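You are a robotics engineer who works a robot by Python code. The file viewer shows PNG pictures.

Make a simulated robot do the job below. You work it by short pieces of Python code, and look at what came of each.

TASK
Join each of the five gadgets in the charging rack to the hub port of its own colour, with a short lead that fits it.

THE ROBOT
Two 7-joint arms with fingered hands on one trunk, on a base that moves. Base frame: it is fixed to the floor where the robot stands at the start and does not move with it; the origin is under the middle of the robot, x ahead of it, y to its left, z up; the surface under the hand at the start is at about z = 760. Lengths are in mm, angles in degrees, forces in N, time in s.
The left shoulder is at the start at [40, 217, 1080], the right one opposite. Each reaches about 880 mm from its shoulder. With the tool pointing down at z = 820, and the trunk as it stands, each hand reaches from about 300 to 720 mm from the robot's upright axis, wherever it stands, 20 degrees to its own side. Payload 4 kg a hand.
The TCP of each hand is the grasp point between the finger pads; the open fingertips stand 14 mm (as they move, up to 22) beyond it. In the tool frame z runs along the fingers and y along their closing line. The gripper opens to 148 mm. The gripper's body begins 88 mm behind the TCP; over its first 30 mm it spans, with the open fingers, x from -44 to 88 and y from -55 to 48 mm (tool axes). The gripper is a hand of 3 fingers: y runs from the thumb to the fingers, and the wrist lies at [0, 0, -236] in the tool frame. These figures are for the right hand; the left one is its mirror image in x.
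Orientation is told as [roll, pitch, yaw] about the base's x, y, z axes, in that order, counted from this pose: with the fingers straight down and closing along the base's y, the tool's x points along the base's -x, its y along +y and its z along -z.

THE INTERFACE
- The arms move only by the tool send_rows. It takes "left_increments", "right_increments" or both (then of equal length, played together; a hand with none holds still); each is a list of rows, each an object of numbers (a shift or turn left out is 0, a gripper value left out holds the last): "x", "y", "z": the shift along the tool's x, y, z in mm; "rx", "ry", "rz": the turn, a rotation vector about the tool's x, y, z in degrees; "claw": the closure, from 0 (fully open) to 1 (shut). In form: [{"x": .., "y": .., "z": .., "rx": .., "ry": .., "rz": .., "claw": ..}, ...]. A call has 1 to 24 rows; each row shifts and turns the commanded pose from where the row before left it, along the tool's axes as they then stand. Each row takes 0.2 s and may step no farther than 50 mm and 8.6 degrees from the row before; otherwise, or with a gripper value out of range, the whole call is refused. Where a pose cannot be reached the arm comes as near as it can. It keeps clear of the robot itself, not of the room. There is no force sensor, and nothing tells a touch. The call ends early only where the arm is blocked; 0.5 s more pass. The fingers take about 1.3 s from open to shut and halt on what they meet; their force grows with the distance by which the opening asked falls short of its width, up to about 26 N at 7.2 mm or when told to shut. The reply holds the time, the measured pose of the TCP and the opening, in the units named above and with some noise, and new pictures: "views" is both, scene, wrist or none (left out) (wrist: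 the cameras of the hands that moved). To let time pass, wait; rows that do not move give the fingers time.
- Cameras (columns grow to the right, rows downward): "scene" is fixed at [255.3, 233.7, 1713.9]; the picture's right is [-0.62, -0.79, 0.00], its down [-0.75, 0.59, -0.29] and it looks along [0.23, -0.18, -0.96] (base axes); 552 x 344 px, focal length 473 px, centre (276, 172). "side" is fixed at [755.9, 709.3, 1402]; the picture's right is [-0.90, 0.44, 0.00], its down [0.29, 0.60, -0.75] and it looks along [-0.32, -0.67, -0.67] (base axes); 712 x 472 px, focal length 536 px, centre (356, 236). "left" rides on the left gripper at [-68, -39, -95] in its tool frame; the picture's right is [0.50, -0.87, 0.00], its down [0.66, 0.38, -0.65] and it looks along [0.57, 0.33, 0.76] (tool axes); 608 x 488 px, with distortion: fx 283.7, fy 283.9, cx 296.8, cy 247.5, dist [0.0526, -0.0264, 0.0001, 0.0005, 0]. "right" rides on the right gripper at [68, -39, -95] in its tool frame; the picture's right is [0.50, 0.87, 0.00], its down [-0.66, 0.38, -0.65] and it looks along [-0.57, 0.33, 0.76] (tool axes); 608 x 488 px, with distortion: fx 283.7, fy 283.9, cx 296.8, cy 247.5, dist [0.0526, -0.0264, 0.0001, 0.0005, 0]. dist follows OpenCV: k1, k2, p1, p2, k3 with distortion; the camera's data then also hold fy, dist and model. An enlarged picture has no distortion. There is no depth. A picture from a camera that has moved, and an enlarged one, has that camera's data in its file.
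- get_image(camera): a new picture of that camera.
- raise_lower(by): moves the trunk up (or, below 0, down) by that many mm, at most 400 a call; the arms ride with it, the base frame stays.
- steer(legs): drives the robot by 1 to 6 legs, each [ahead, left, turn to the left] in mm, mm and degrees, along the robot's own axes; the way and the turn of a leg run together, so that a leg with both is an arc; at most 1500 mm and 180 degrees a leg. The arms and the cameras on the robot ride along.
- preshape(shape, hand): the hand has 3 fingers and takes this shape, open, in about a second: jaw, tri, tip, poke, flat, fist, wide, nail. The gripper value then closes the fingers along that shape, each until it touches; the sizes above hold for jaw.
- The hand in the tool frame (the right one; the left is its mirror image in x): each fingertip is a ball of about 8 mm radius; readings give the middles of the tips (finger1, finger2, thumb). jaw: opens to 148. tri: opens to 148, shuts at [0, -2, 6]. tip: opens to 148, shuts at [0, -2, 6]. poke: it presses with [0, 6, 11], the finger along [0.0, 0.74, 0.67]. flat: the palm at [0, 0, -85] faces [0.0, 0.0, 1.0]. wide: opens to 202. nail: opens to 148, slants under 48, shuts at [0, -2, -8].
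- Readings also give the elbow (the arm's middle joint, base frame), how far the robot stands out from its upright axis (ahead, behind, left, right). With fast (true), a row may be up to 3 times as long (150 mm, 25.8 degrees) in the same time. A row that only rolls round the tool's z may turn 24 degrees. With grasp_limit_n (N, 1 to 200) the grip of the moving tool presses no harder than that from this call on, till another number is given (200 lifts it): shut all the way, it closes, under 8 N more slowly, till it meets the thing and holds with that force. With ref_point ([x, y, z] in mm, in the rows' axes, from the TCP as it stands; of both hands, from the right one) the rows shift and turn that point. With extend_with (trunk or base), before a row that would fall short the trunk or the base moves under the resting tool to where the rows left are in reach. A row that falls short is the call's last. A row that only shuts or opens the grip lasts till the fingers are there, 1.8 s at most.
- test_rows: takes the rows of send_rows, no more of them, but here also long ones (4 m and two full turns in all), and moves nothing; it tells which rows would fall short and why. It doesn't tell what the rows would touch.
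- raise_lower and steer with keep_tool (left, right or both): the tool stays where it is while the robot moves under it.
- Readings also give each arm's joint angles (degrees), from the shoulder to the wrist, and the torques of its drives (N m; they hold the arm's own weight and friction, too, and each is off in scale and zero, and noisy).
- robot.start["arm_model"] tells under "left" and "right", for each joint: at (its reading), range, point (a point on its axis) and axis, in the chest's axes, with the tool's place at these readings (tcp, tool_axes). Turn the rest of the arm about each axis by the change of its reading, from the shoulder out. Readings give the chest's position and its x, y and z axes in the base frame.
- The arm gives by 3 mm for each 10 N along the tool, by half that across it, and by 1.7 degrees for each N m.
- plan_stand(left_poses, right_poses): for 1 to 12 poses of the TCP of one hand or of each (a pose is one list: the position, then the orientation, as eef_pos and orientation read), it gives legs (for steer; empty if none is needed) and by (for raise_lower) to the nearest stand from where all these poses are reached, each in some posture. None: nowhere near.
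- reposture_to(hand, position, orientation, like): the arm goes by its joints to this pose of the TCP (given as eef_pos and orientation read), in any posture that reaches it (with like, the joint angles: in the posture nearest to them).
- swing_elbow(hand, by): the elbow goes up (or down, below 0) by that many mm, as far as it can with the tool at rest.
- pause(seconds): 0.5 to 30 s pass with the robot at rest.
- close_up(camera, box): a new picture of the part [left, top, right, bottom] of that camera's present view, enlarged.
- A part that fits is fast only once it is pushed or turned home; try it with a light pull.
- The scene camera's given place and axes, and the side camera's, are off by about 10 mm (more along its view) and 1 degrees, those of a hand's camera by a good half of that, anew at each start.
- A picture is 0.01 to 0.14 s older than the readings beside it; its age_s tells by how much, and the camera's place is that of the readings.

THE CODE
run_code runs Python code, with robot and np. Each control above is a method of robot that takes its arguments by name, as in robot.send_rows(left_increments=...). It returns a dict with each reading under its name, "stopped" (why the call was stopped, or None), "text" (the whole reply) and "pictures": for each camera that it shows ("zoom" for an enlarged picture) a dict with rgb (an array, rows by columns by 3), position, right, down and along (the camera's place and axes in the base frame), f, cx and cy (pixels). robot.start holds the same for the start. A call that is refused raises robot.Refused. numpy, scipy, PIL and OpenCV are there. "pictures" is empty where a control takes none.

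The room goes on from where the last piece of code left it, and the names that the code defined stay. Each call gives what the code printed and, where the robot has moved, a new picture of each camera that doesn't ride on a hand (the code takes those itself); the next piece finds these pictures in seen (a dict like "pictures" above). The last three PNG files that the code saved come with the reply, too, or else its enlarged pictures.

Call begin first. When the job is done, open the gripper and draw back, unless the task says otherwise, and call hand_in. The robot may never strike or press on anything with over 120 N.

Request:
begin()

```text
The code runs in /workdir/runs/start0.
time_s: 0.0
left_eef_pos: [536.4, 360.9, 1012.9]
left_orientation: [-0.1, 0.0, 0.1]
left_gripper_width: 148.1
left_shape: jaw
left_fingertips: [[-71.3, 41.9, 5.5], [71.0, 41.2, 6.8], [-0.1, -82.2, 6.2]]
left_joint angles: [116.9, 48.1, -103.5, 78.4, -117.6, 124.4, -103.9]
left_joint torques: [16.78, -5.5, 5.5, -4.38, -0.26, -0.35, 0.23]
left_elbow: [280.8, 468.6, 1194.6]
right_eef_pos: [442.2, -97.1, 1037.8]
right_orientation: [0.0, 0.1, -0.1]
right_gripper_width: 147.8
right_shape: jaw
right_fingertips: [[71.2, 40.7, 6.4], [-71.2, 41.0, 5.7], [-0.3, -81.6, 5.5]]
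right_joint angles: [110.4, 26.9, -81.5, 101.6, -114.7, 129.3, 122.2]
right_joint torques: [12.87, 0.31, 4.85, -1.83, -0.07, -0.06, 0.12]
right_elbow: [354.0, -355.0, 1203.2]
trunk travel left (down, up): [-250.0, 256.0]
robot x, y, heading: [-3.6, -0.2, 0.2]
stands out: [631.0, 276.0, 542.0, 419.0]
chest position: [4.1, 1.1, 1079.5]
chest axes: [[1.0, 0.0, -0.0046], [0.0, 1.0, -0.0009], [0.0046, 0.0009, 1.0]]
at 0 s; pictures: scene, side
```

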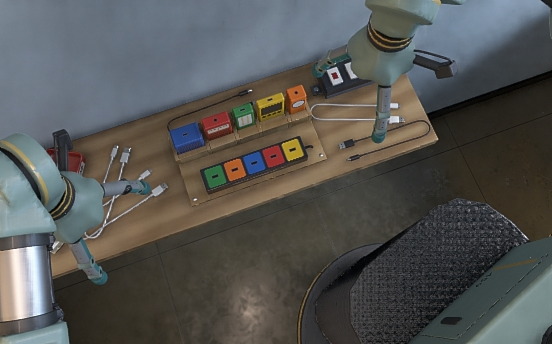

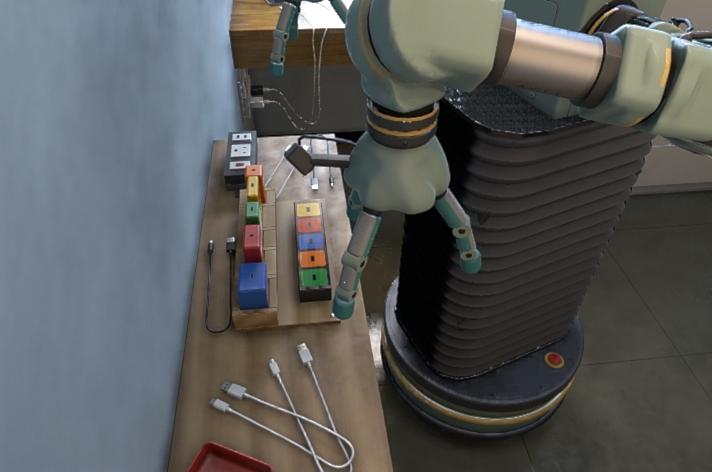

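```python
from PIL import Image
import json
def save(p,name,scale=1):
    im=Image.fromarray(np.asarray(p['rgb'] if isinstance(p,dict) else p).astype('uint8'))
    if scale!=1: im=im.resize((int(im.width*scale),int(im.height*scale)),Image.LANCZOS)
    im.save(name)
print(robot.start.keys())
print(robot.start['arm_model'])
for k,v in robot.start['pictures'].items():
    print(k,{a:b for a,b in v.items() if a!='rgb'})
r=robot.close_up(camera='scene',box=[150,60,350,220]); save(r['pictures']['zoom'],'a.png'); print(r['text']); print({a:b for a,b in r['pictures']['zoom'].items() if a!='rgb'}, r['pictures']['zoom']['rgb'].shape)
r=robot.get_image(camera='left'); save(r['pictures']['left'],'l.png',1.5); print({a:b for a,b in r['pictures']['left'].items() if a!='rgb'})
r=robot.get_image(camera='right'); save(r['pictures']['right'],'r.png',1.5)
```

```text
dict_keys(['stopped', 'text', 'time_s', 'left_eef_pos', 'left_orientation', 'left_gripper_width', 'left_shape', 'left_fingertips', 'left_joint angles', 'left_joint torques', 'left_elbow', 'right_eef_pos', 'right_orientation', 'right_gripper_width', 'right_shape', 'right_fingertips', 'right_joint angles', 'right_joint torques', 'right_elbow', 'trunk travel left (down, up)', 'robot x, y, heading', 'stands out', 'chest position', 'chest axes', 'pictures', 'arm_model'])
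{'left': {'at': [116.87, 48.12, -103.5, 78.4, -117.57, 124.43, -103.92], 'range': [[-66.0, 170.0], [-23.0, 147.0], [-147.0, 147.0], [2.0, 144.0], [-164.0, 164.0], [-164.0, 164.0], [-172.0, 172.0]], 'point': [[35.0, 145.4, 1.1], [35.0, 215.6, 1.2], [100.1, 297.1, 34.6], [274.5, 467.9, 116.3], [363.5, 450.5, 140.6], [525.0, 358.6, 174.8], [525.4, 358.7, 119.8]], 'axis': [[0.0, -1.0, -0.0009], [-0.4561, -0.0008, 0.8899], [-0.5941, -0.7443, -0.3051], [0.2888, 0.1567, -0.9445], [-0.8549, 0.4863, -0.1807], [-0.2125, 0.8403, 0.4987], [-0.0083, -0.0003, 1.0]], 'slides': [False, False, False, False, False, False, False], 'tcp': [526.9, 358.7, -60.9], 'tool_axes': [[-1.0, -0.0001, -0.0083], [-0.0001, 1.0, 0.0003], [0.0083, 0.0003, -1.0]]}, 'right': {'at': [110.42, 26.91, -81.47, 101.62, -114.72, 129.29, 122.21], 'range': [[-66.0, 170.0], [-23.0, 147.0], [-147.0, 147.0], [2.0, 144.0], [-164.0, 164.0], [-164.0, 164.0], [-172.0, 172.0]], 'point': [[35.0, -147.4, 0.9], [35.0, -217.6, 0.8], [126.4, -267.2, 35.3], [350.7, -356.4, 124.6], [394.4, -279.6, 156.0], [430.4, -99.2, 199.1], [430.8, -99.1, 144.1]], 'axis': [[0.0, -1.0, -0.0009], [0.3532, 0.0009, -0.9355], [0.8343, -0.4528, 0.3145], [-0.4121, -0.1332, 0.9014], [0.1907, 0.9548, 0.2282], [-0.4562, 0.7349, -0.5018], [0.0071, 0.0023, -1.0]], 'slides': [False, False, False, False, False, False, False], 'tcp': [432.1, -98.7, -36.6], 'tool_axes': [[-1.0, 0.0025, -0.0071], [0.0024, 1.0, 0.0023], [0.0071, 0.0023, -1.0]]}}
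scene {'position': array([ 255.3,  233.7, 1713.9]), 'right': array([-0.6177, -0.7864,  0.    ]), 'down': array([-0.7527,  0.5913, -0.2896]), 'along': array([ 0.2277, -0.1789, -0.9571]), 'f': 472.6, 'cx': 276.0, 'cy': 172.0, 'age_s': 0.02}
right {'position': array([ 374.4, -135.2, 1134.4]), 'right': array([-0.4968,  0.8679,  0.0024]), 'down': array([0.6574, 0.3744, 0.654 ]), 'along': array([ 0.5666,  0.3264, -0.7565]), 'f': 283.7, 'cx': 296.8, 'cy': 247.5, 'fy': 283.9, 'dist': array([ 0.0526, -0.0264,  0.0001,  0.0005,  0.    ]), 'model': 'radial', 'age_s': 0.046}
left {'position': array([ 603.4,  322.3, 1107.4]), 'right': array([-4.997e-01, -8.662e-01,  8.000e-04]), 'down': array([-0.6553,  0.3785,  0.6537]), 'along': array([-0.5665,  0.3262, -0.7568]), 'f': 283.7, 'cx': 296.8, 'cy': 247.5, 'fy': 283.9, 'dist': array([ 0.0526, -0.0264,  0.0001,  0.0005,  0.    ]), 'model': 'radial', 'age_s': 0.037}
side {'position': array([ 755.9,  709.3, 1402. ]), 'right': array([-0.9001,  0.4356,  0.    ]), 'down': array([ 0.2902,  0.5997, -0.7458]), 'along': array([-0.3249, -0.6713, -0.6662]), 'f': 536.2, 'cx': 356.0, 'cy': 236.0, 'age_s': 0.03}
2.15 times; it has an f, cx and cy of its own
{'position': array([ 255.3,  233.7, 1713.9]), 'right': array([-0.6177, -0.7864,  0.    ]), 'down': array([-0.7527,  0.5913, -0.2896]), 'along': array([ 0.2277, -0.1789, -0.9571]), 'f': 1016.0, 'cx': 331.9, 'cy': 240.8, 'age_s': 0.02} (344, 552, 3)
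{'position': array([ 603.4,  322.3, 1107.4]), 'right': array([-4.997e-01, -8.662e-01,  8.000e-04]), 'down': array([-0.6553,  0.3785,  0.6537]), 'along': array([-0.5665,  0.3262, -0.7568]), 'f': 283.7, 'cx': 296.8, 'cy': 247.5, 'fy': 283.9, 'dist': array([ 0.0526, -0.0264,  0.0001,  0.0005,  0.    ]), 'model': 'radial', 'age_s': 0.037}
at 0 s; pictures: a.png, l.png, r.png
```

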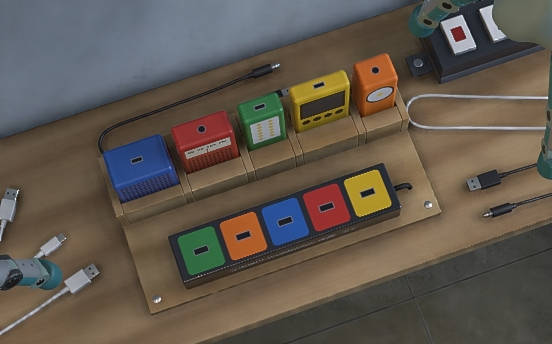

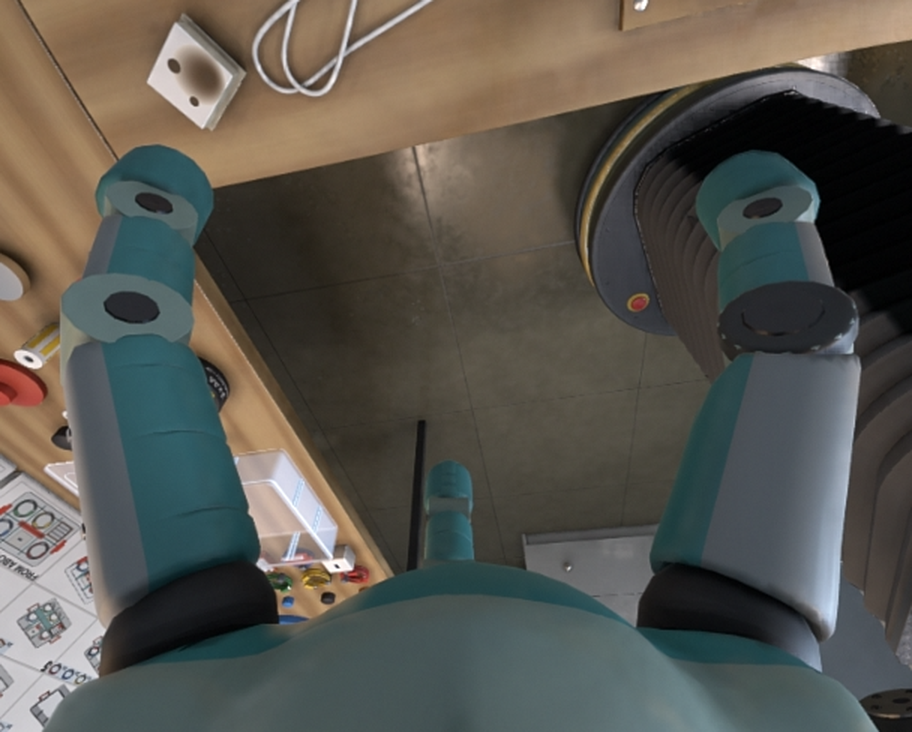

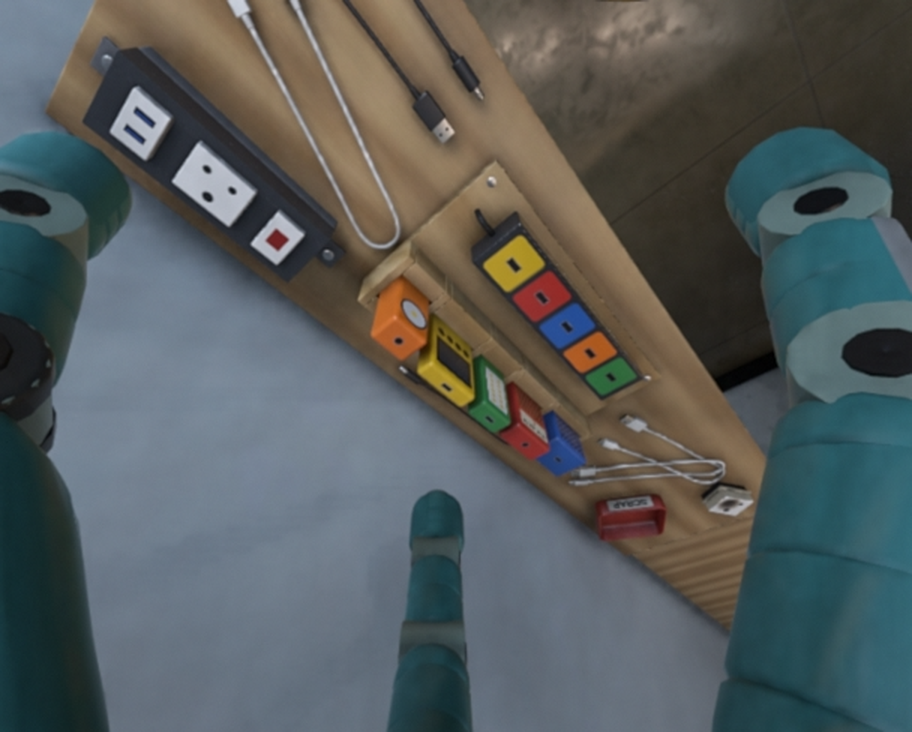

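```python
def zoom(cam,box,name=None,scale=1):
    r=robot.close_up(camera=cam,box=[int(b) for b in box]); p=r['pictures']['zoom']
    if name: save(p,name,scale)
    return p
def mont(ps,name,cols=2,scale=1):
    ims=[np.asarray(p['rgb'] if isinstance(p,dict) else p) for p in ps]
    h=max(i.shape[0] for i in ims); w=max(i.shape[1] for i in ims)
    rows=(len(ims)+cols-1)//cols
    M=np.zeros((h*rows,w*cols,3),'uint8')
    for k,i in enumerate(ims):
        M[(k//cols)*h:(k//cols)*h+i.shape[0],(k%cols)*w:(k%cols)*w+i.shape[1]]=i
    save(M,name,scale)
ps=[zoom('scene',b) for b in [[165,100,257,157],[228,75,320,132],[190,140,282,197],[235,125,327,182],[90,140,182,200],[330,115,422,172]]]
mont(ps,'a.png')
ps=[zoom('side',b) for b in [[195,230,315,310],[195,150,315,230],[200,335,320,415],[260,130,380,210]]]
mont(ps,'b.png')
```

```text
at 0 s; pictures: a.png, b.png
```

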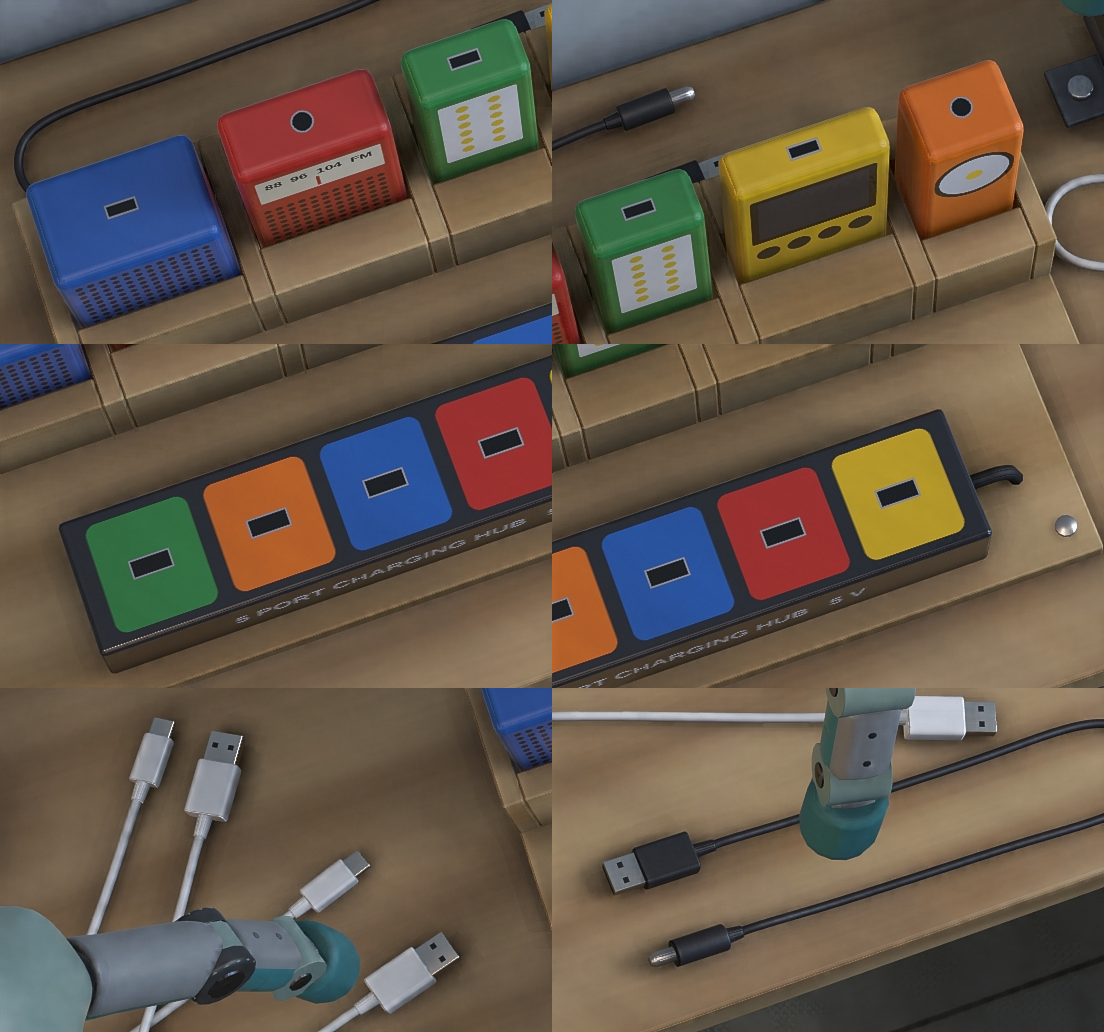

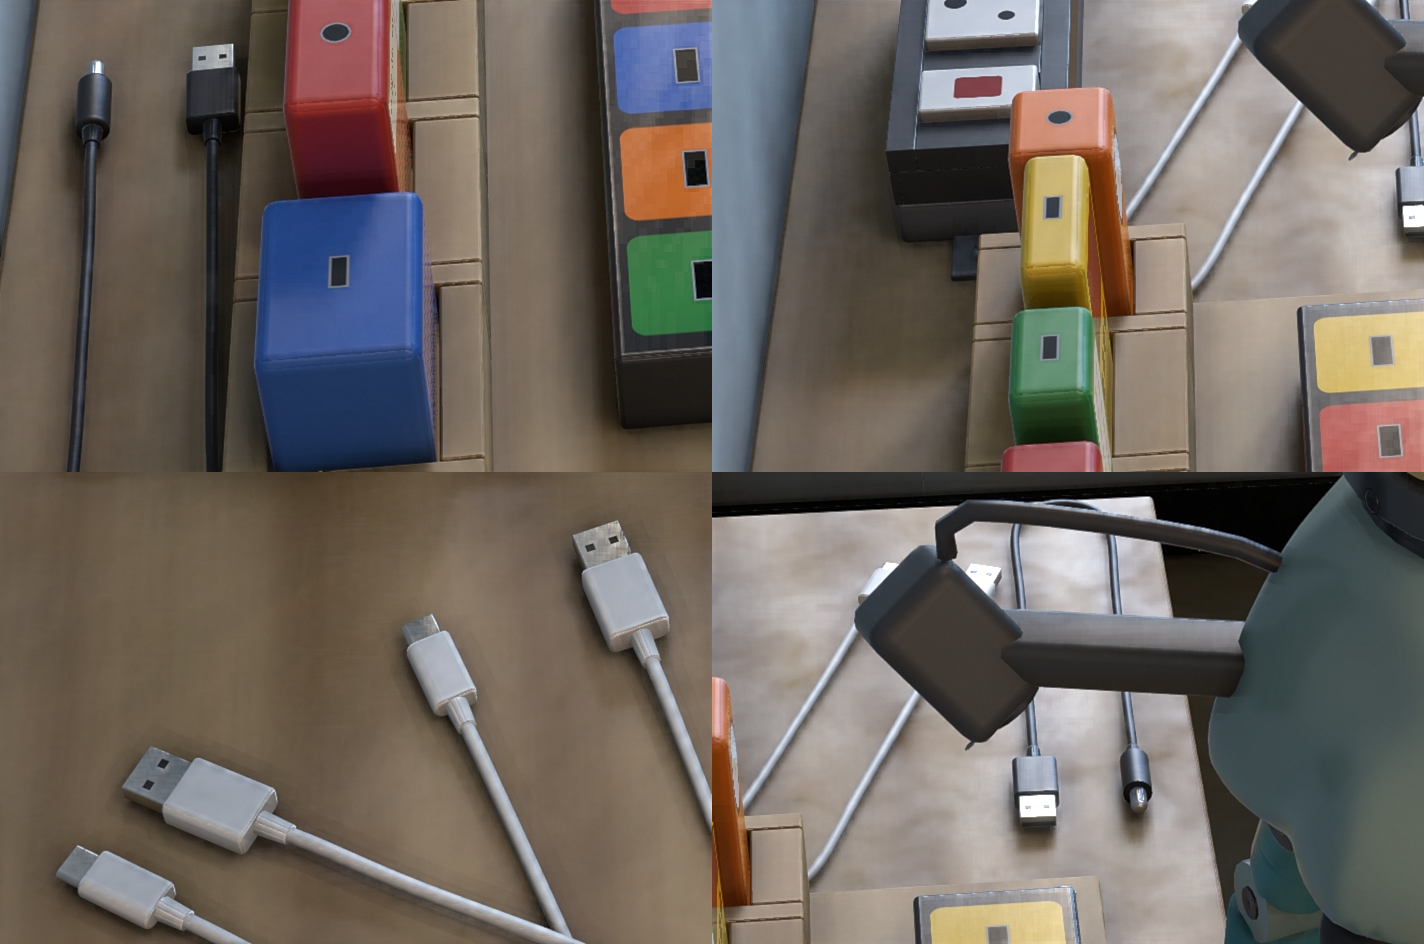

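```python
import time, cv2
from scipy.spatial.transform import Rotation as Rot
np.set_printoptions(precision=2,suppress=True,linewidth=150)
def ray(p,u,v):
    if 'dist' in p and p.get('dist') is not None and np.any(p['dist']):
        K=np.array([[p['f'],0,p['cx']],[0,p.get('fy',p['f']),p['cy']],[0,0,1]])
        x,y=cv2.undistortPoints(np.array([[[u,v]]],float),K,np.array(p['dist'],float))[0,0]
    else:
        x,y=(u-p['cx'])/p['f'],(v-p['cy'])/p.get('fy',p['f'])
    d=x*np.array(p['right'])+y*np.array(p['down'])+np.array(p['along'])
    return np.array(p['position'],float),d/np.linalg.norm(d)
def proj(p,X):
    X=np.array(X,float)-p['position']; c=np.array([X@p['right'],X@p['down'],X@p['along']])
    x,y=c[0]/c[2],c[1]/c[2]
    if 'dist' in p and p.get('dist') is not None:
        k1,k2,p1,p2,k3=p['dist']; r2=x*x+y*y; s=1+k1*r2+k2*r2*r2+k3*r2**3
        x,y=x*s+2*p1*x*y+p2*(r2+2*x*x), y*s+p1*(r2+2*y*y)+2*p2*x*y
    return np.array([p['cx']+p['f']*x,p['cy']+p.get('fy',p['f'])*y])
def onz(p,u,v,z):
    o,d=ray(p,u,v); return o+d*(z-o[2])/d[2]
def tri(obs):
    A=np.zeros((3,3));b=np.zeros(3);rs=[ray(*o) for o in obs]
    for o,d in rs:
        M=np.eye(3)-np.outer(d,d);A+=M;b+=M@o
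    X=np.linalg.solve(A,b)
    return X,[round(float(np.linalg.norm(np.cross(X-o,d))),2) for o,d in rs]
sc=[zoom('scene',b) for b in [[165,100,257,157],[228,75,320,132],[190,140,282,197],[235,125,327,182],[90,140,182,200],[330,115,422,172]]]
sd=[zoom('side',b) for b in [[195,230,315,310],[195,150,315,230],[200,335,320,415],[260,130,380,210]]]
print('blue',tri([(sc[0],121,207),(sd[0],339,271)]))
print('red',tri([(sc[0],302,121),(sd[0],335,33)]))
print('green',tri([(sc[0],464,60),(sd[1],1049-712,347)]))
print('yellow',tri([(sc[1],804-552,149),(sd[1],1052-712,207)]))
print('orange',tri([(sc[1],961-552,107),(sd[1],1059-712,117)]))
print('hub yellow',tri([(sc[3],897-552,492-344),(sd[1],1381-712,350)]))
print('hub red',tri([(sc[3],783-552,532-344),(sd[1],1389-712,440)]))
print('hub blue',tri([(sc[2],385,483-344),(sd[0],686,65)]))
print('hub orange',tri([(sc[2],268,523-344),(sd[0],695,168)]))
print('A1',tri([(sc[4],224,746-688),(sd[2],155,775-472)]))
print('A2',tri([(sc[4],437,954-688),(sd[2],601,543-472)]))
print('A black r',tri([(sc[5],623-552,873-688),(sd[3],1038-712,808-472)]))
```

```text
blue (array([647.52, 157.75, 833.34]), [9.74, 9.74])
red (array([626.38,  95.46, 854.08]), [9.44, 9.44])
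green (array([608.03,  42.04, 861.2 ]), [9.39, 9.39])
yellow (array([589.56, -12.79, 865.81]), [9.01, 9.01])
orange (array([571.94, -65.33, 858.48]), [8.78, 8.78])
hub yellow (array([499.24,  -1.09, 791.29]), [8.56, 8.56])
hub red (array([512.5 ,  38.59, 790.56]), [8.82, 8.82])
hub blue (array([525.8 ,  78.74, 789.86]), [9.09, 9.09])
hub orange (array([539.31, 118.74, 789.48]), [9.26, 9.26])
A1 (array([728.94, 270.25, 758.3 ]), [11.12, 11.12])
A2 (array([612.17, 252.69, 756.99]), [10.54, 10.54])
A black r (array([448.04, -97.29, 760.72]), [8.14, 8.14])
at 0 s; pictures: 022_zoom.png, 023_zoom.png, 024_zoom.png
```

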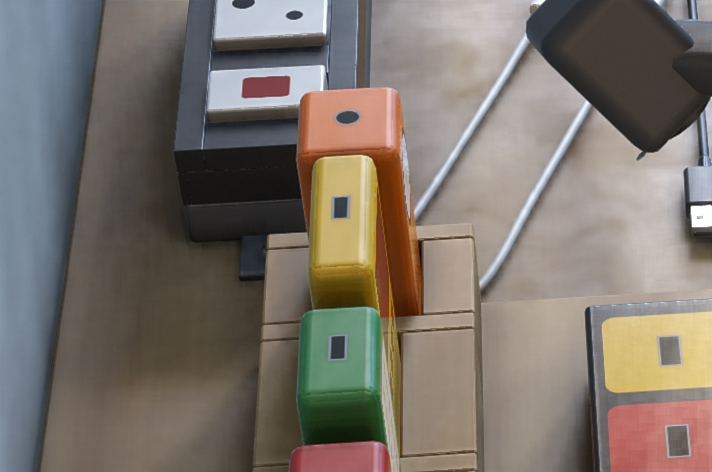

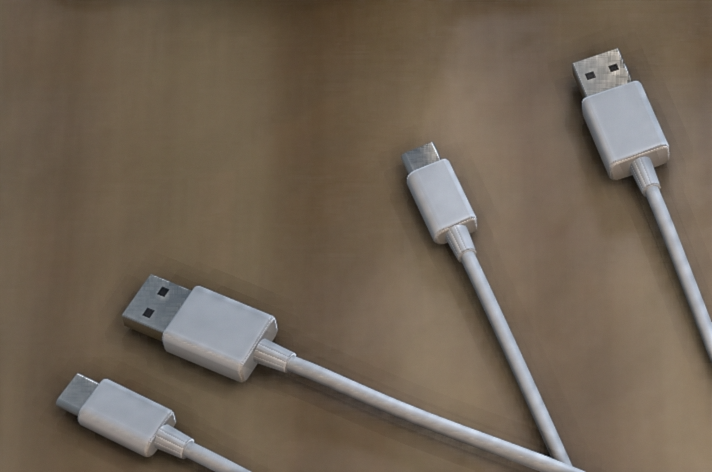

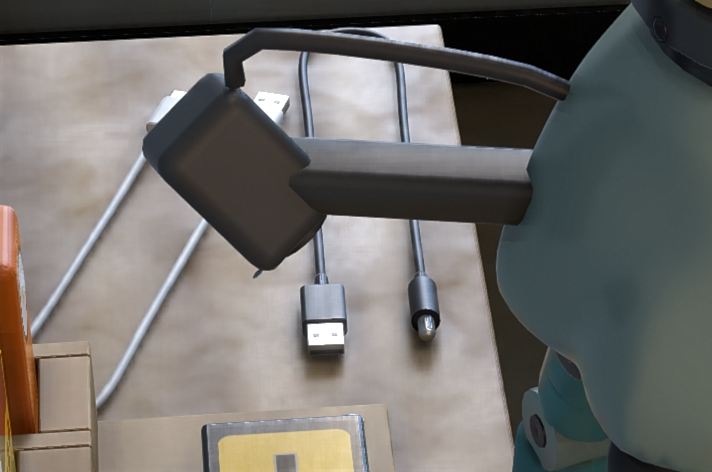

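```python
R0=np.diag([-1.,1,-1])
def rpy2R(o): return Rot.from_euler('xyz',o,degrees=True).as_matrix()@R0
def R2rpy(R): return Rot.from_matrix(R@R0).as_euler('xyz',degrees=True)
S={'r':robot.start}
def upd(r):
    if 'left_eef_pos' in r: S['r']=r
    return r
def pose(h,r=None):
    r=r or S['r']; return np.array(r[h+'_eef_pos'],float),rpy2R(r[h+'_orientation'])
def send(h,rows,**k):
    return upd(robot.send_rows(**{h+'_increments':rows},**k))
ims=[]
for shp in ['tip','nail']:
    r=upd(robot.preshape(shape=shp,hand='left'))
    print(shp,r['left_gripper_width'],r['left_fingertips'])
    for c in [0.5,0.7,0.8,0.85,0.9,0.95,1.0]:
        r=send('left',[{'claw':c}])
        print(shp,c,r['left_gripper_width'],r['left_fingertips'],r['time_s'])
        if c in (0.85,1.0):
            ims.append(zoom('side',[300,160,540,340])['rgb']); ims.append(robot.get_image(camera='left')['pictures']['left']['rgb'])
print(r['text'])
mont(ims[:4],'a.png');mont(ims[4:],'b.png')
```

```text
tip 148.1 [[-71.3, 41.9, 5.5], [71.0, 41.2, 6.8], [-0.1, -82.2, 6.2]]
tip 0.5 73.5 [[-38.6, 21.9, 6.8], [39.5, 21.7, 5.7], [-0.3, -45.6, 6.5]] 3.8
tip 0.7 44.3 [[-24.8, 14.7, 6.2], [24.9, 14.9, 5.9], [0.1, -30.0, 5.7]] 5.1
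tip 0.8 30.2 [[-18.3, 11.4, 5.3], [19.0, 11.4, 5.9], [-0.4, -22.5, 7.3]] 6.5
tip 0.85 23.1 [[-15.6, 9.2, 5.6], [15.1, 9.6, 5.2], [0.2, -19.2, 4.9]] 7.8
tip 0.9 13.7 [[-7.1, 4.1, 3.7], [8.6, 4.9, 3.5], [-0.5, -12.2, 4.3]] 8.9
tip 0.95 7.6 [[-8.8, 5.2, 5.0], [8.7, 5.6, 4.8], [0.1, -11.9, 6.2]] 10.2
tip 1.0 0.1 [[-5.2, 2.9, 5.1], [4.8, 3.1, 4.9], [0.4, -4.9, 5.3]] 11.3
nail 139.2 [[-64.2, 37.8, 9.5], [63.2, 36.3, 10.3], [0.4, -78.4, 8.0]]
nail 0.5 72.9 [[-38.2, 22.4, 5.8], [39.2, 21.5, 5.9], [0.4, -45.3, 5.7]] 14.7
nail 0.7 46.8 [[-26.1, 14.5, -8.2], [26.6, 15.4, -8.7], [-0.4, -30.4, -8.1]] 15.9
nail 0.8 27.8 [[-18.2, 10.0, -8.4], [17.6, 10.9, -9.1], [-0.4, -21.8, -8.8]] 17.2
nail 0.85 21.7 [[-14.9, 9.0, -9.0], [16.0, 9.6, -8.7], [0.4, -18.4, -8.0]] 18.2
nail 0.9 12.9 [[-11.3, 5.5, -8.8], [11.7, 7.2, -8.8], [0.0, -14.8, -7.9]] 19.2
nail 0.95 8.0 [[-7.8, 4.3, -9.8], [8.7, 5.1, -10.1], [-0.1, -11.8, -9.0]] 20.2
nail 1.0 0.0 [[-4.3, 4.7, -8.4], [6.2, 2.8, -8.7], [0.1, -5.7, -8.7]] 21.3
time_s: 21.3
left_eef_pos: [534.7, 360.2, 1013.0]
left_orientation: [-0.1, 0.0, 0.1]
left_gripper_width: 0.0
left_shape: nail
left_fingertips: [[-4.3, 4.7, -8.4], [6.2, 2.8, -8.7], [0.1, -5.7, -8.7]]
left_joint angles: [117.1, 48.2, -103.5, 78.6, -117.5, 124.6, -103.8]
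left_joint torques: [17.26, -5.51, 5.19, -4.04, -0.23, -0.41, 0.24]
left_elbow: [278.5, 467.6, 1195.5]
right_eef_pos: [442.1, -97.0, 1037.6]
right_orientation: [0.0, 0.2, -0.1]
right_gripper_width: 147.8
right_shape: jaw
right_fingertips: [[71.2, 40.7, 6.4], [-71.2, 41.0, 5.7], [-0.3, -81.6, 5.5]]
right_joint angles: [110.4, 26.9, -81.5, 101.6, -114.7, 129.3, 122.2]
right_joint torques: [12.71, 0.49, 4.92, -1.38, -0.02, -0.06, 0.07]
right_elbow: [354.0, -355.0, 1203.2]
left joints allow a turn about the tool's z of: [70.0, -300.0]
trunk travel left (down, up): [-250.0, 256.0]
robot x, y, heading: [-3.6, -0.2, 0.2]
stands out: [630.0, 276.0, 542.0, 418.0]
chest position: [4.1, 1.1, 1079.5]
chest axes: [[1.0, 0.0, -0.0046], [0.0, 1.0, -0.0009], [0.0046, 0.0009, 1.0]]
at 21 s; pictures: scene, side, a.png, b.png
```

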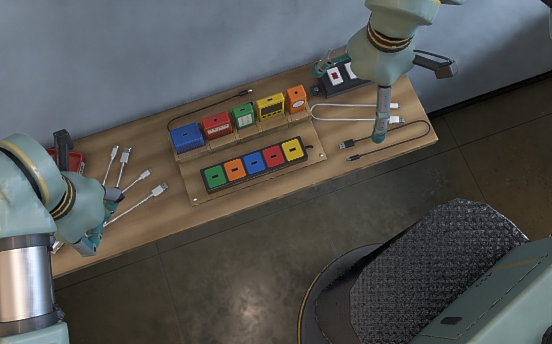

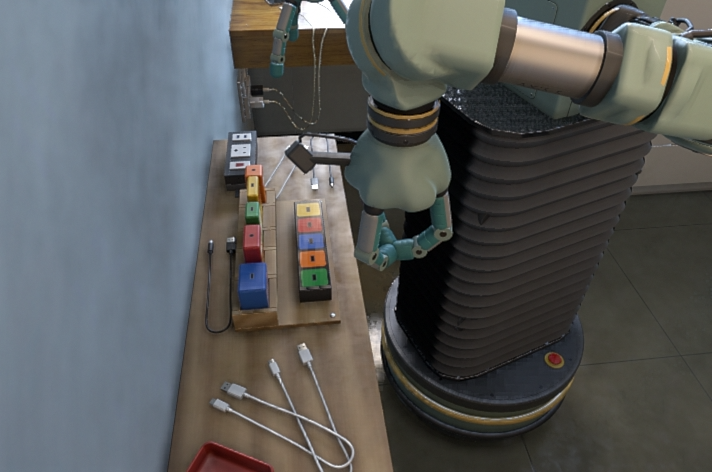

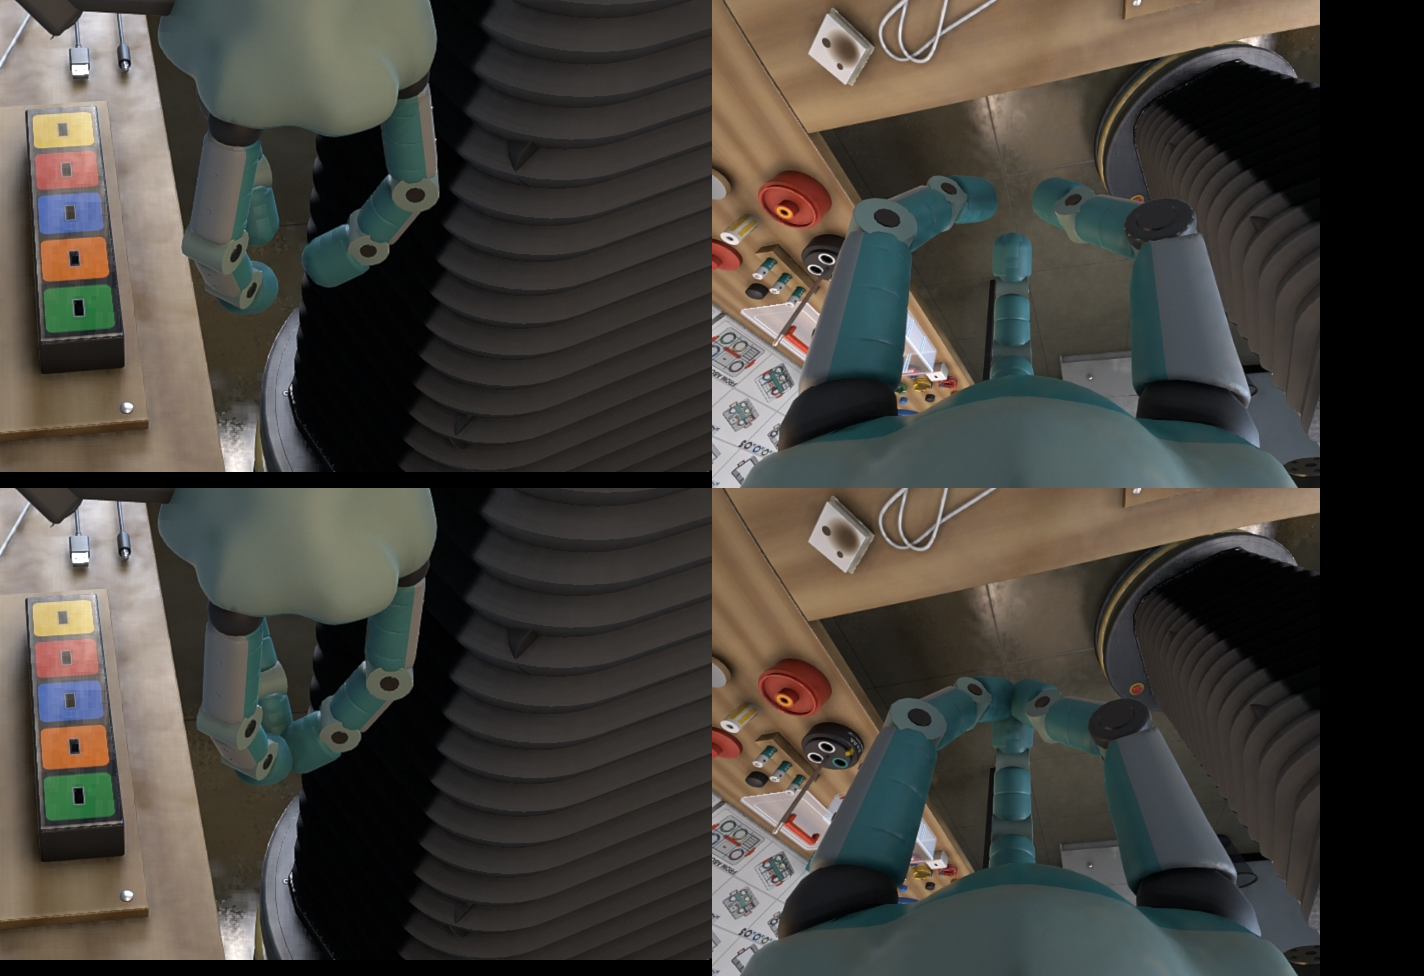

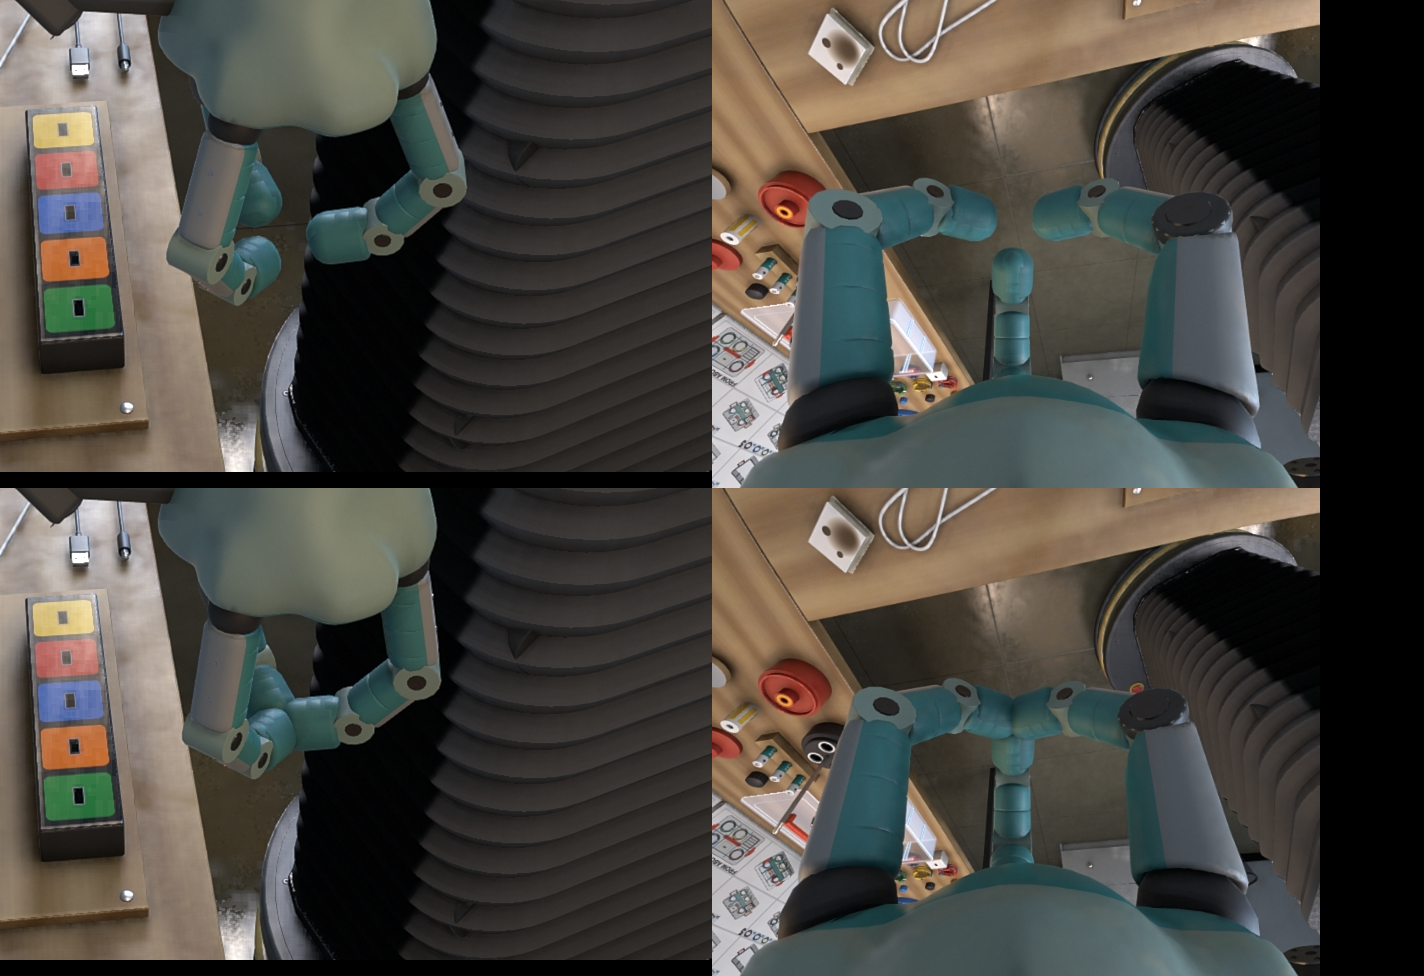

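```python
P0=robot.start['pictures']
un=np.array([0.948,-0.317,0]); un/=np.linalg.norm(un); uu=np.array([-un[1],un[0],0]); uz=np.array([0,0,1.])
def nu(X): return np.array([X@un,X@uu,X[2]])
def W(n,u,z): return n*un+u*uu+z*uz
for nm,(a,b) in dict(front1=(438,140),front2=(60,277),back1=(310,64),back2=(60,145)).items(): print(nm,nu(onz(P0['scene'],a,b,760)))
for nm,(a,b) in dict(front1=(393,470),front2=(337,135),back1=(214,141),back2=(169,470)).items(): print(nm,nu(onz(P0['side'],a,b,760)))
CMD={h:pose(h) for h in ('left','right')}
def rows_to(p0,Ra,p1,Rb,smm=30,sdeg=6,nmin=1):
    rv=Rot.from_matrix(Ra.T@Rb).as_rotvec()
    n=int(max(nmin,np.ceil(np.linalg.norm(p1-p0)/smm),np.ceil(np.degrees(np.linalg.norm(rv))/sdeg)))
    rows=[];R=Ra.copy();dp=(p1-p0)/n;dR=Rot.from_rotvec(rv/n).as_matrix();d=np.degrees(rv/n)
    for i in range(n):
        t=R.T@dp
        rows.append(dict(x=float(t[0]),y=float(t[1]),z=float(t[2]),rx=float(d[0]),ry=float(d[1]),rz=float(d[2])))
        R=R@dR
    return rows
def perr(h,p,R):
    pm,Rm=pose(h); return pm-p,np.degrees(Rot.from_matrix(Rm@R.T).as_rotvec())
def move(h,p=None,R=None,smm=30,sdeg=6,nmin=1,claw=None,v=True,**k):
    p0,Ra=CMD[h]
    p=p0 if p is None else np.array(p,float); R=Ra if R is None else R
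    rows=rows_to(p0,Ra,p,R,smm,sdeg,nmin)
    if claw is not None: rows[0]['claw']=claw
    for i in range(0,len(rows),24):
        r=send(h,rows[i:i+24],**k)
        if r['stopped']:
            print('STOPPED',h,r['stopped']); CMD[h]=pose(h); return False
    CMD[h]=(p,R)
    e,a=perr(h,p,R)
    if v or np.linalg.norm(e)>4: print(h,'at nu',nu(pose(h)[0]),'err',e,a,'j',S['r'][h+'_joint angles'])
    return True
def pic(h):
    r=robot.get_image(camera=h); return r['pictures'][h]
r=robot.get_image(camera='right'); print(r.keys())
for i in range(4):
    r=upd(robot.pause(seconds=0.5)); print(r['right_eef_pos'],r['right_orientation'],r['left_eef_pos'],r['left_orientation'])
move('right',[500,20,960],rpy2R([0,0,0]))
p=pic('right');save(p,'a.png',1.5)
print(p['position'],pose('right')[0]+pose('right')[1]@[68,-39,-95])
```

```text
front1 [ 390.22 -147.2   760.  ]
front2 [379.24 680.35 760.  ]
back1 [654.6   46.91 760.  ]
back2 [652.73 621.61 760.  ]
front1 [410.01 625.93 760.  ]
front2 [ 398.99 -148.41  760.  ]
back1 [ 675.07 -158.15  760.  ]
back2 [678.23 591.4  760.  ]
dict_keys(['stopped', 'text', 'taken', 'pictures'])
[442.1, -97.0, 1037.6] [0.0, 0.2, -0.1] [534.7, 360.2, 1013.0] [-0.1, 0.0, 0.1]
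[442.1, -97.0, 1037.6] [0.0, 0.2, -0.1] [534.7, 360.2, 1013.0] [-0.1, 0.0, 0.1]
[442.1, -97.0, 1037.6] [0.0, 0.2, -0.1] [534.7, 360.2, 1013.0] [-0.1, 0.0, 0.1]
[442.1, -97.0, 1037.6] [0.0, 0.2, -0.1] [534.7, 360.2, 1013.0] [-0.1, 0.0, 0.1]
right at nu [465.86 177.5  964.3 ] err [-1.9  0.6  4.3] [ 0.   0.2 -0.2] j [102.1, 8.4, -85.3, 82.9, -120.2, 120.7, 124.6]
[ 430.9  -18.9 1059.5] [ 430.3   -18.16 1059.54]
at 26 s; pictures: scene, side, a.png
```

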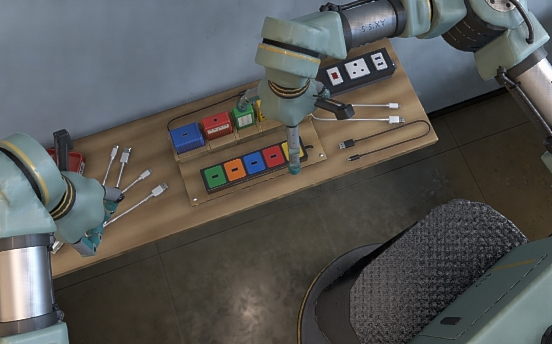

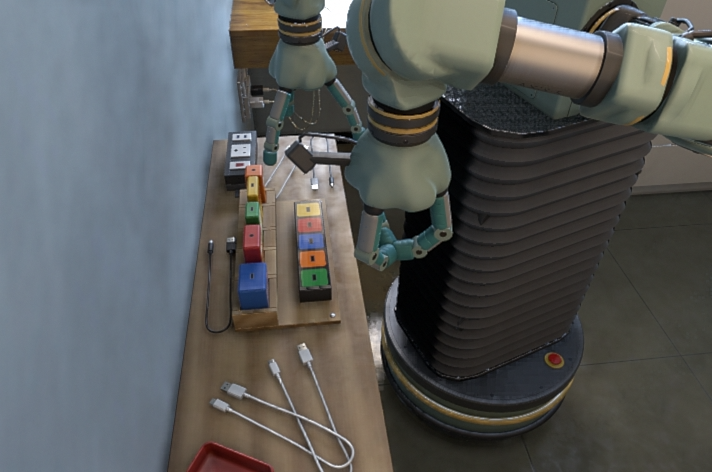

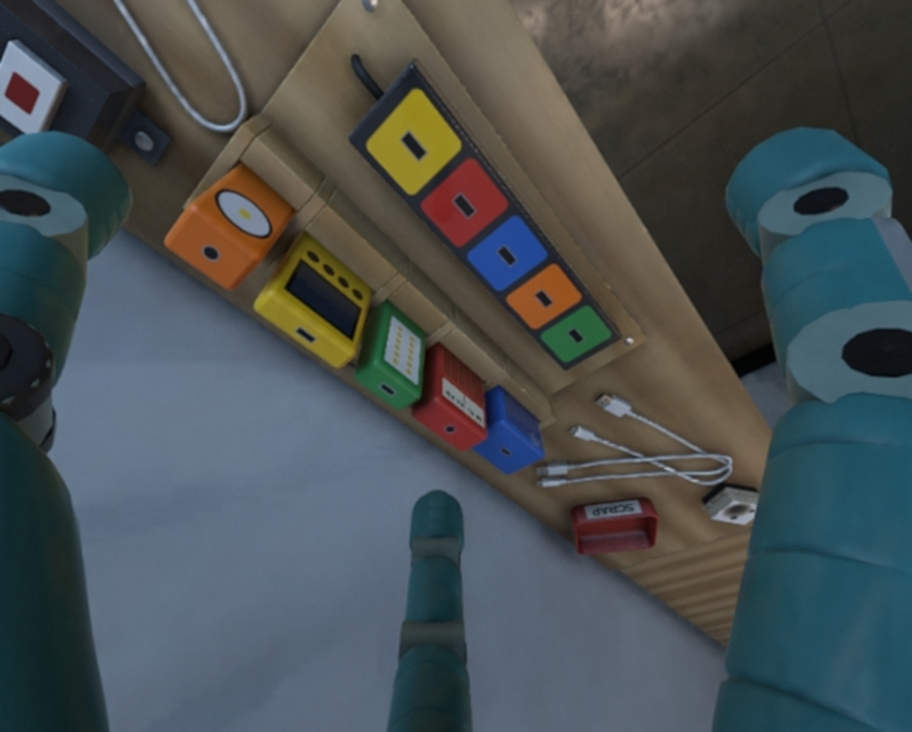

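```python
def camT(h,p):
    pm,Rm=pose(h)
    return Rm.T@(p['position']-pm), Rm.T@np.array([p['right'],p['down'],p['along']]).T
for i in range(2):
    r=upd(robot.pause(seconds=0.7)); print(r['right_eef_pos'],r['right_orientation'],r['chest position']); p=pic('right'); print(camT('right',p)[0])
for d in [[0,0,0],[5,0,0],[-5,0,0],[0,0,-10],[0,0,-10],[0,0,10]]:
    move('right',CMD['right'][0]+d); p=pic('right'); print(camT('right',p)[0],S['r']['chest position'])
print(camT('right',p)[1])
def zat(cam,X,half=50,p=None):
    p=p or (pic(cam)); c=proj(p,X); H,Wd=p['rgb'].shape[:2]
    hw=half; hh=half*H/Wd
    cx=np.clip(c[0],hw,Wd-hw); cy=np.clip(c[1],hh,H-hh)
    return zoom(cam,[round(cx-hw),round(cy-hh),round(cx+hw),round(cy+hh)])
z=[zat('right',X,p=p) for X in [[490,0,790],[505,40,790],[580,-10,865],[565,-63,858]]]
mont(z,'a.png')
print({a:b for a,b in z[0].items() if a!='rgb'})
```

```text
[498.1, 20.6, 964.5] [0.0, 0.2, -0.1] [5.6, 1.3, 1079.3]
[ 67.46 -39.62 -94.97]
[498.1, 20.6, 964.4] [0.0, 0.2, -0.1] [5.6, 1.3, 1079.3]
[ 67.46 -39.62 -94.97]
right at nu [465.76 177.47 964.4 ] err [-2.   0.6  4.4] [ 0.   0.2 -0.1] j [102.1, 8.4, -85.4, 82.9, -120.2, 120.8, 124.5]
[ 67.36 -39.62 -94.97] [5.6, 1.3, 1079.3]
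right at nu [471.04 179.02 962.5 ] err [-1.5  0.4  2.5] [ 0.   0.2 -0.1] j [102.2, 8.2, -85.7, 81.5, -120.1, 120.6, 123.4]
[ 66.97 -39.52 -97.27] [5.6, 1.3, 1079.3]
right at nu [467.94 176.93 962.7 ] err [-0.1 -0.6  2.7] [ 0.   0.1 -0.2] j [102.1, 8.5, -85.5, 82.9, -120.2, 120.6, 124.5]
[ 68.53 -39.64 -96.68] [5.5, 1.2, 1079.3]
right at nu [467.31 176.3  951.9 ] err [-0.9 -1.   1.9] [-0.1  0.2 -0.1] j [100.9, 8.7, -85.6, 83.6, -120.7, 119.8, 125.3]
[ 67.97 -39.19 -97.5 ] [5.6, 1.2, 1079.3]
right at nu [467.94 176.3  941.2 ] err [-0.3 -1.2  1.2] [ 0.   0.2 -0.2] j [99.8, 8.9, -85.9, 84.2, -121.3, 118.9, 126.1]
[ 67.81 -37.44 -97.46] [5.6, 1.3, 1079.3]
right at nu [467.72 176.01 952.9 ] err [-0.6 -1.4  2.9] [ 0.   0.2 -0.1] j [100.9, 8.7, -85.7, 83.5, -120.7, 119.6, 125.3]
[ 67.06 -39.22 -95.17] [5.5, 1.2, 1079.3]
[[ 0.5  -0.66 -0.57]
 [ 0.87  0.38  0.33]
 [ 0.   -0.65  0.76]]
{'position': array([ 432.6,  -20.5, 1048.3]), 'right': array([-0.5 ,  0.87,  0.  ]), 'down': array([0.66, 0.38, 0.65]), 'along': array([ 0.56,  0.32, -0.76]), 'f': 1739.8, 'cx': 381.6, 'cy': 1146.5, 'age_s': 0.046}
at 31 s; pictures: scene, side, a.png
```

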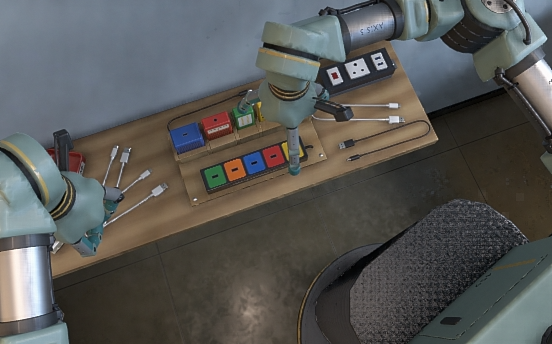

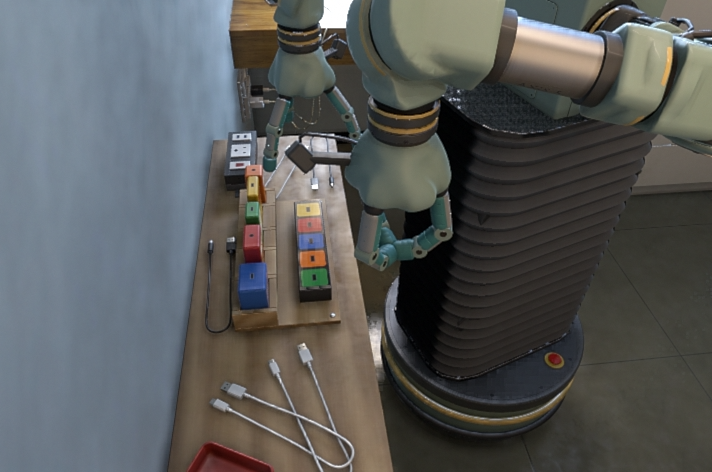

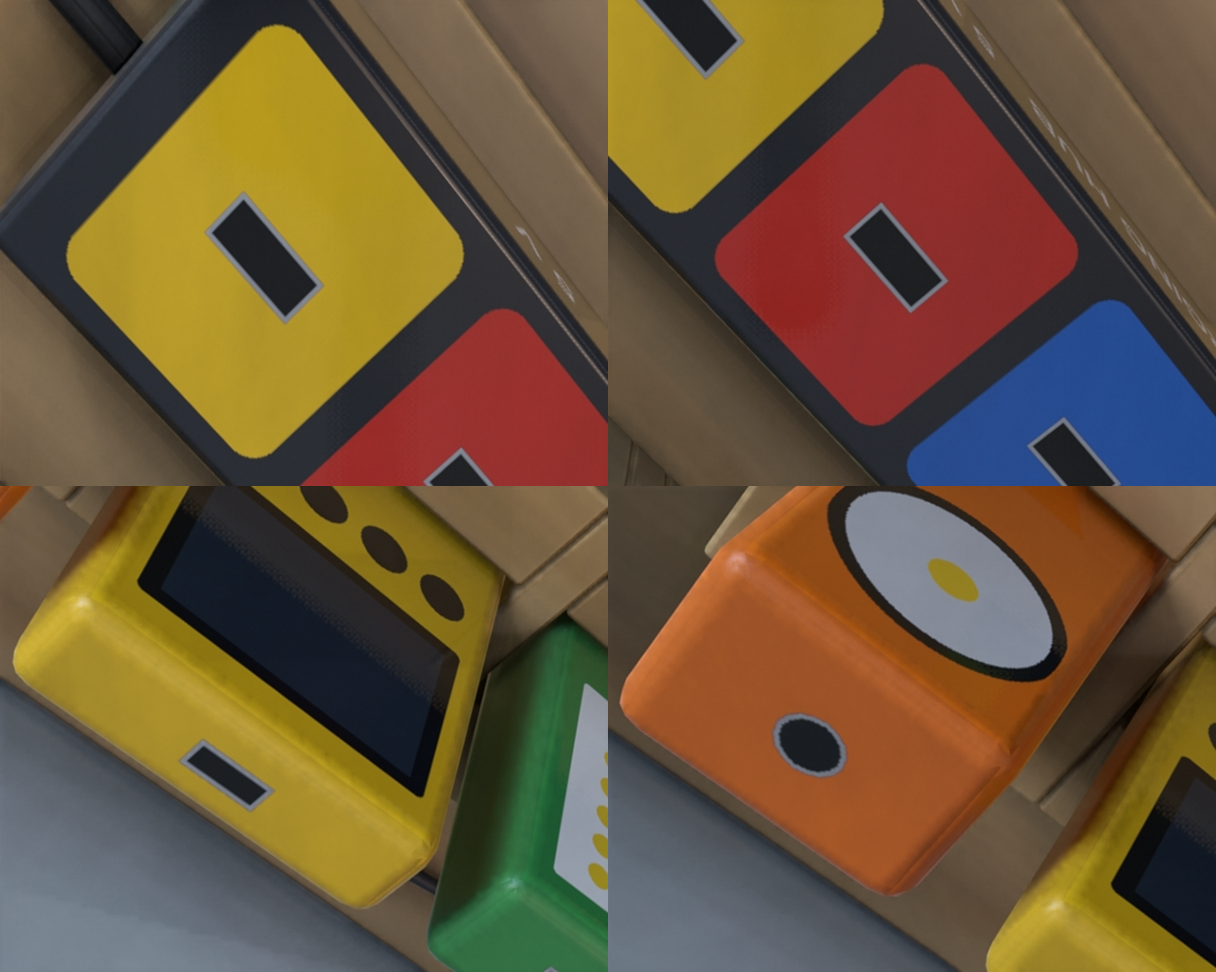

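```python
pl=P0['left']
for a,b in [(205,190),(290,430),(395,570),(0,0),(110,160),(912,40),(525,540),(700,525),(420,425)]:
    print((a,b),nu(onz(pl,a/1.5,b/1.5,760)),nu(onz(pl,a/1.5,b/1.5,0)))
def camR(p): return np.array([p['right'],p['down'],p['along']]).T
c30,s30=np.cos(np.pi/6),0.5
MT={'right':np.array([78*c30,-39,-95.]),'left':np.array([-78*c30,-39,-95.])}
for h in ('left','right'):
    p=pic(h); print(h,np.round(camT(h,p)[1],4).tolist())
    print(np.round(camR(p),4).tolist())
save(P0['side'],'a.png',2)
```

```text
(205, 190) [395.74 702.61 760.  ] [ 233.19 1152.39    0.  ]
(290, 430) [121.3  760.05 760.  ] [-641.64 1335.46    0.  ]
(395, 570) [-262.83  736.77  760.  ] [-1866.12  1261.28     0.  ]
(0, 0) [524.87 764.2  760.  ] [ 644.8  1348.71    0.  ]
(110, 160) [428.51 759.13 760.  ] [ 337.65 1332.54    0.  ]
(912, 40) [391.05 207.66 760.  ] [ 218.25 -425.35    0.  ]
(525, 540) [-203.1   501.93  760.  ] [-1675.73   512.67     0.  ]
(700, 525) [-205.2   237.53  760.  ] [-1682.42  -330.15     0.  ]
(420, 425) [ 97.92 603.52 760.  ] [-716.17  836.51    0.  ]
left [[0.5022, 0.6532, 0.5666], [-0.8647, 0.3795, 0.3291], [-0.0001, -0.6553, 0.7554]]
[[-0.5007, -0.6539, -0.5672], [-0.8656, 0.3795, 0.3268], [0.0016, 0.6546, -0.756]]
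right [[0.5005, -0.6552, -0.5658], [0.8657, 0.38, 0.3258], [0.0016, -0.6529, 0.7575]]
[[-0.499, 0.6581, 0.5637], [0.8666, 0.3789, 0.3248], [0.0001, 0.6506, -0.7595]]
at 31 s; pictures: a.png
```

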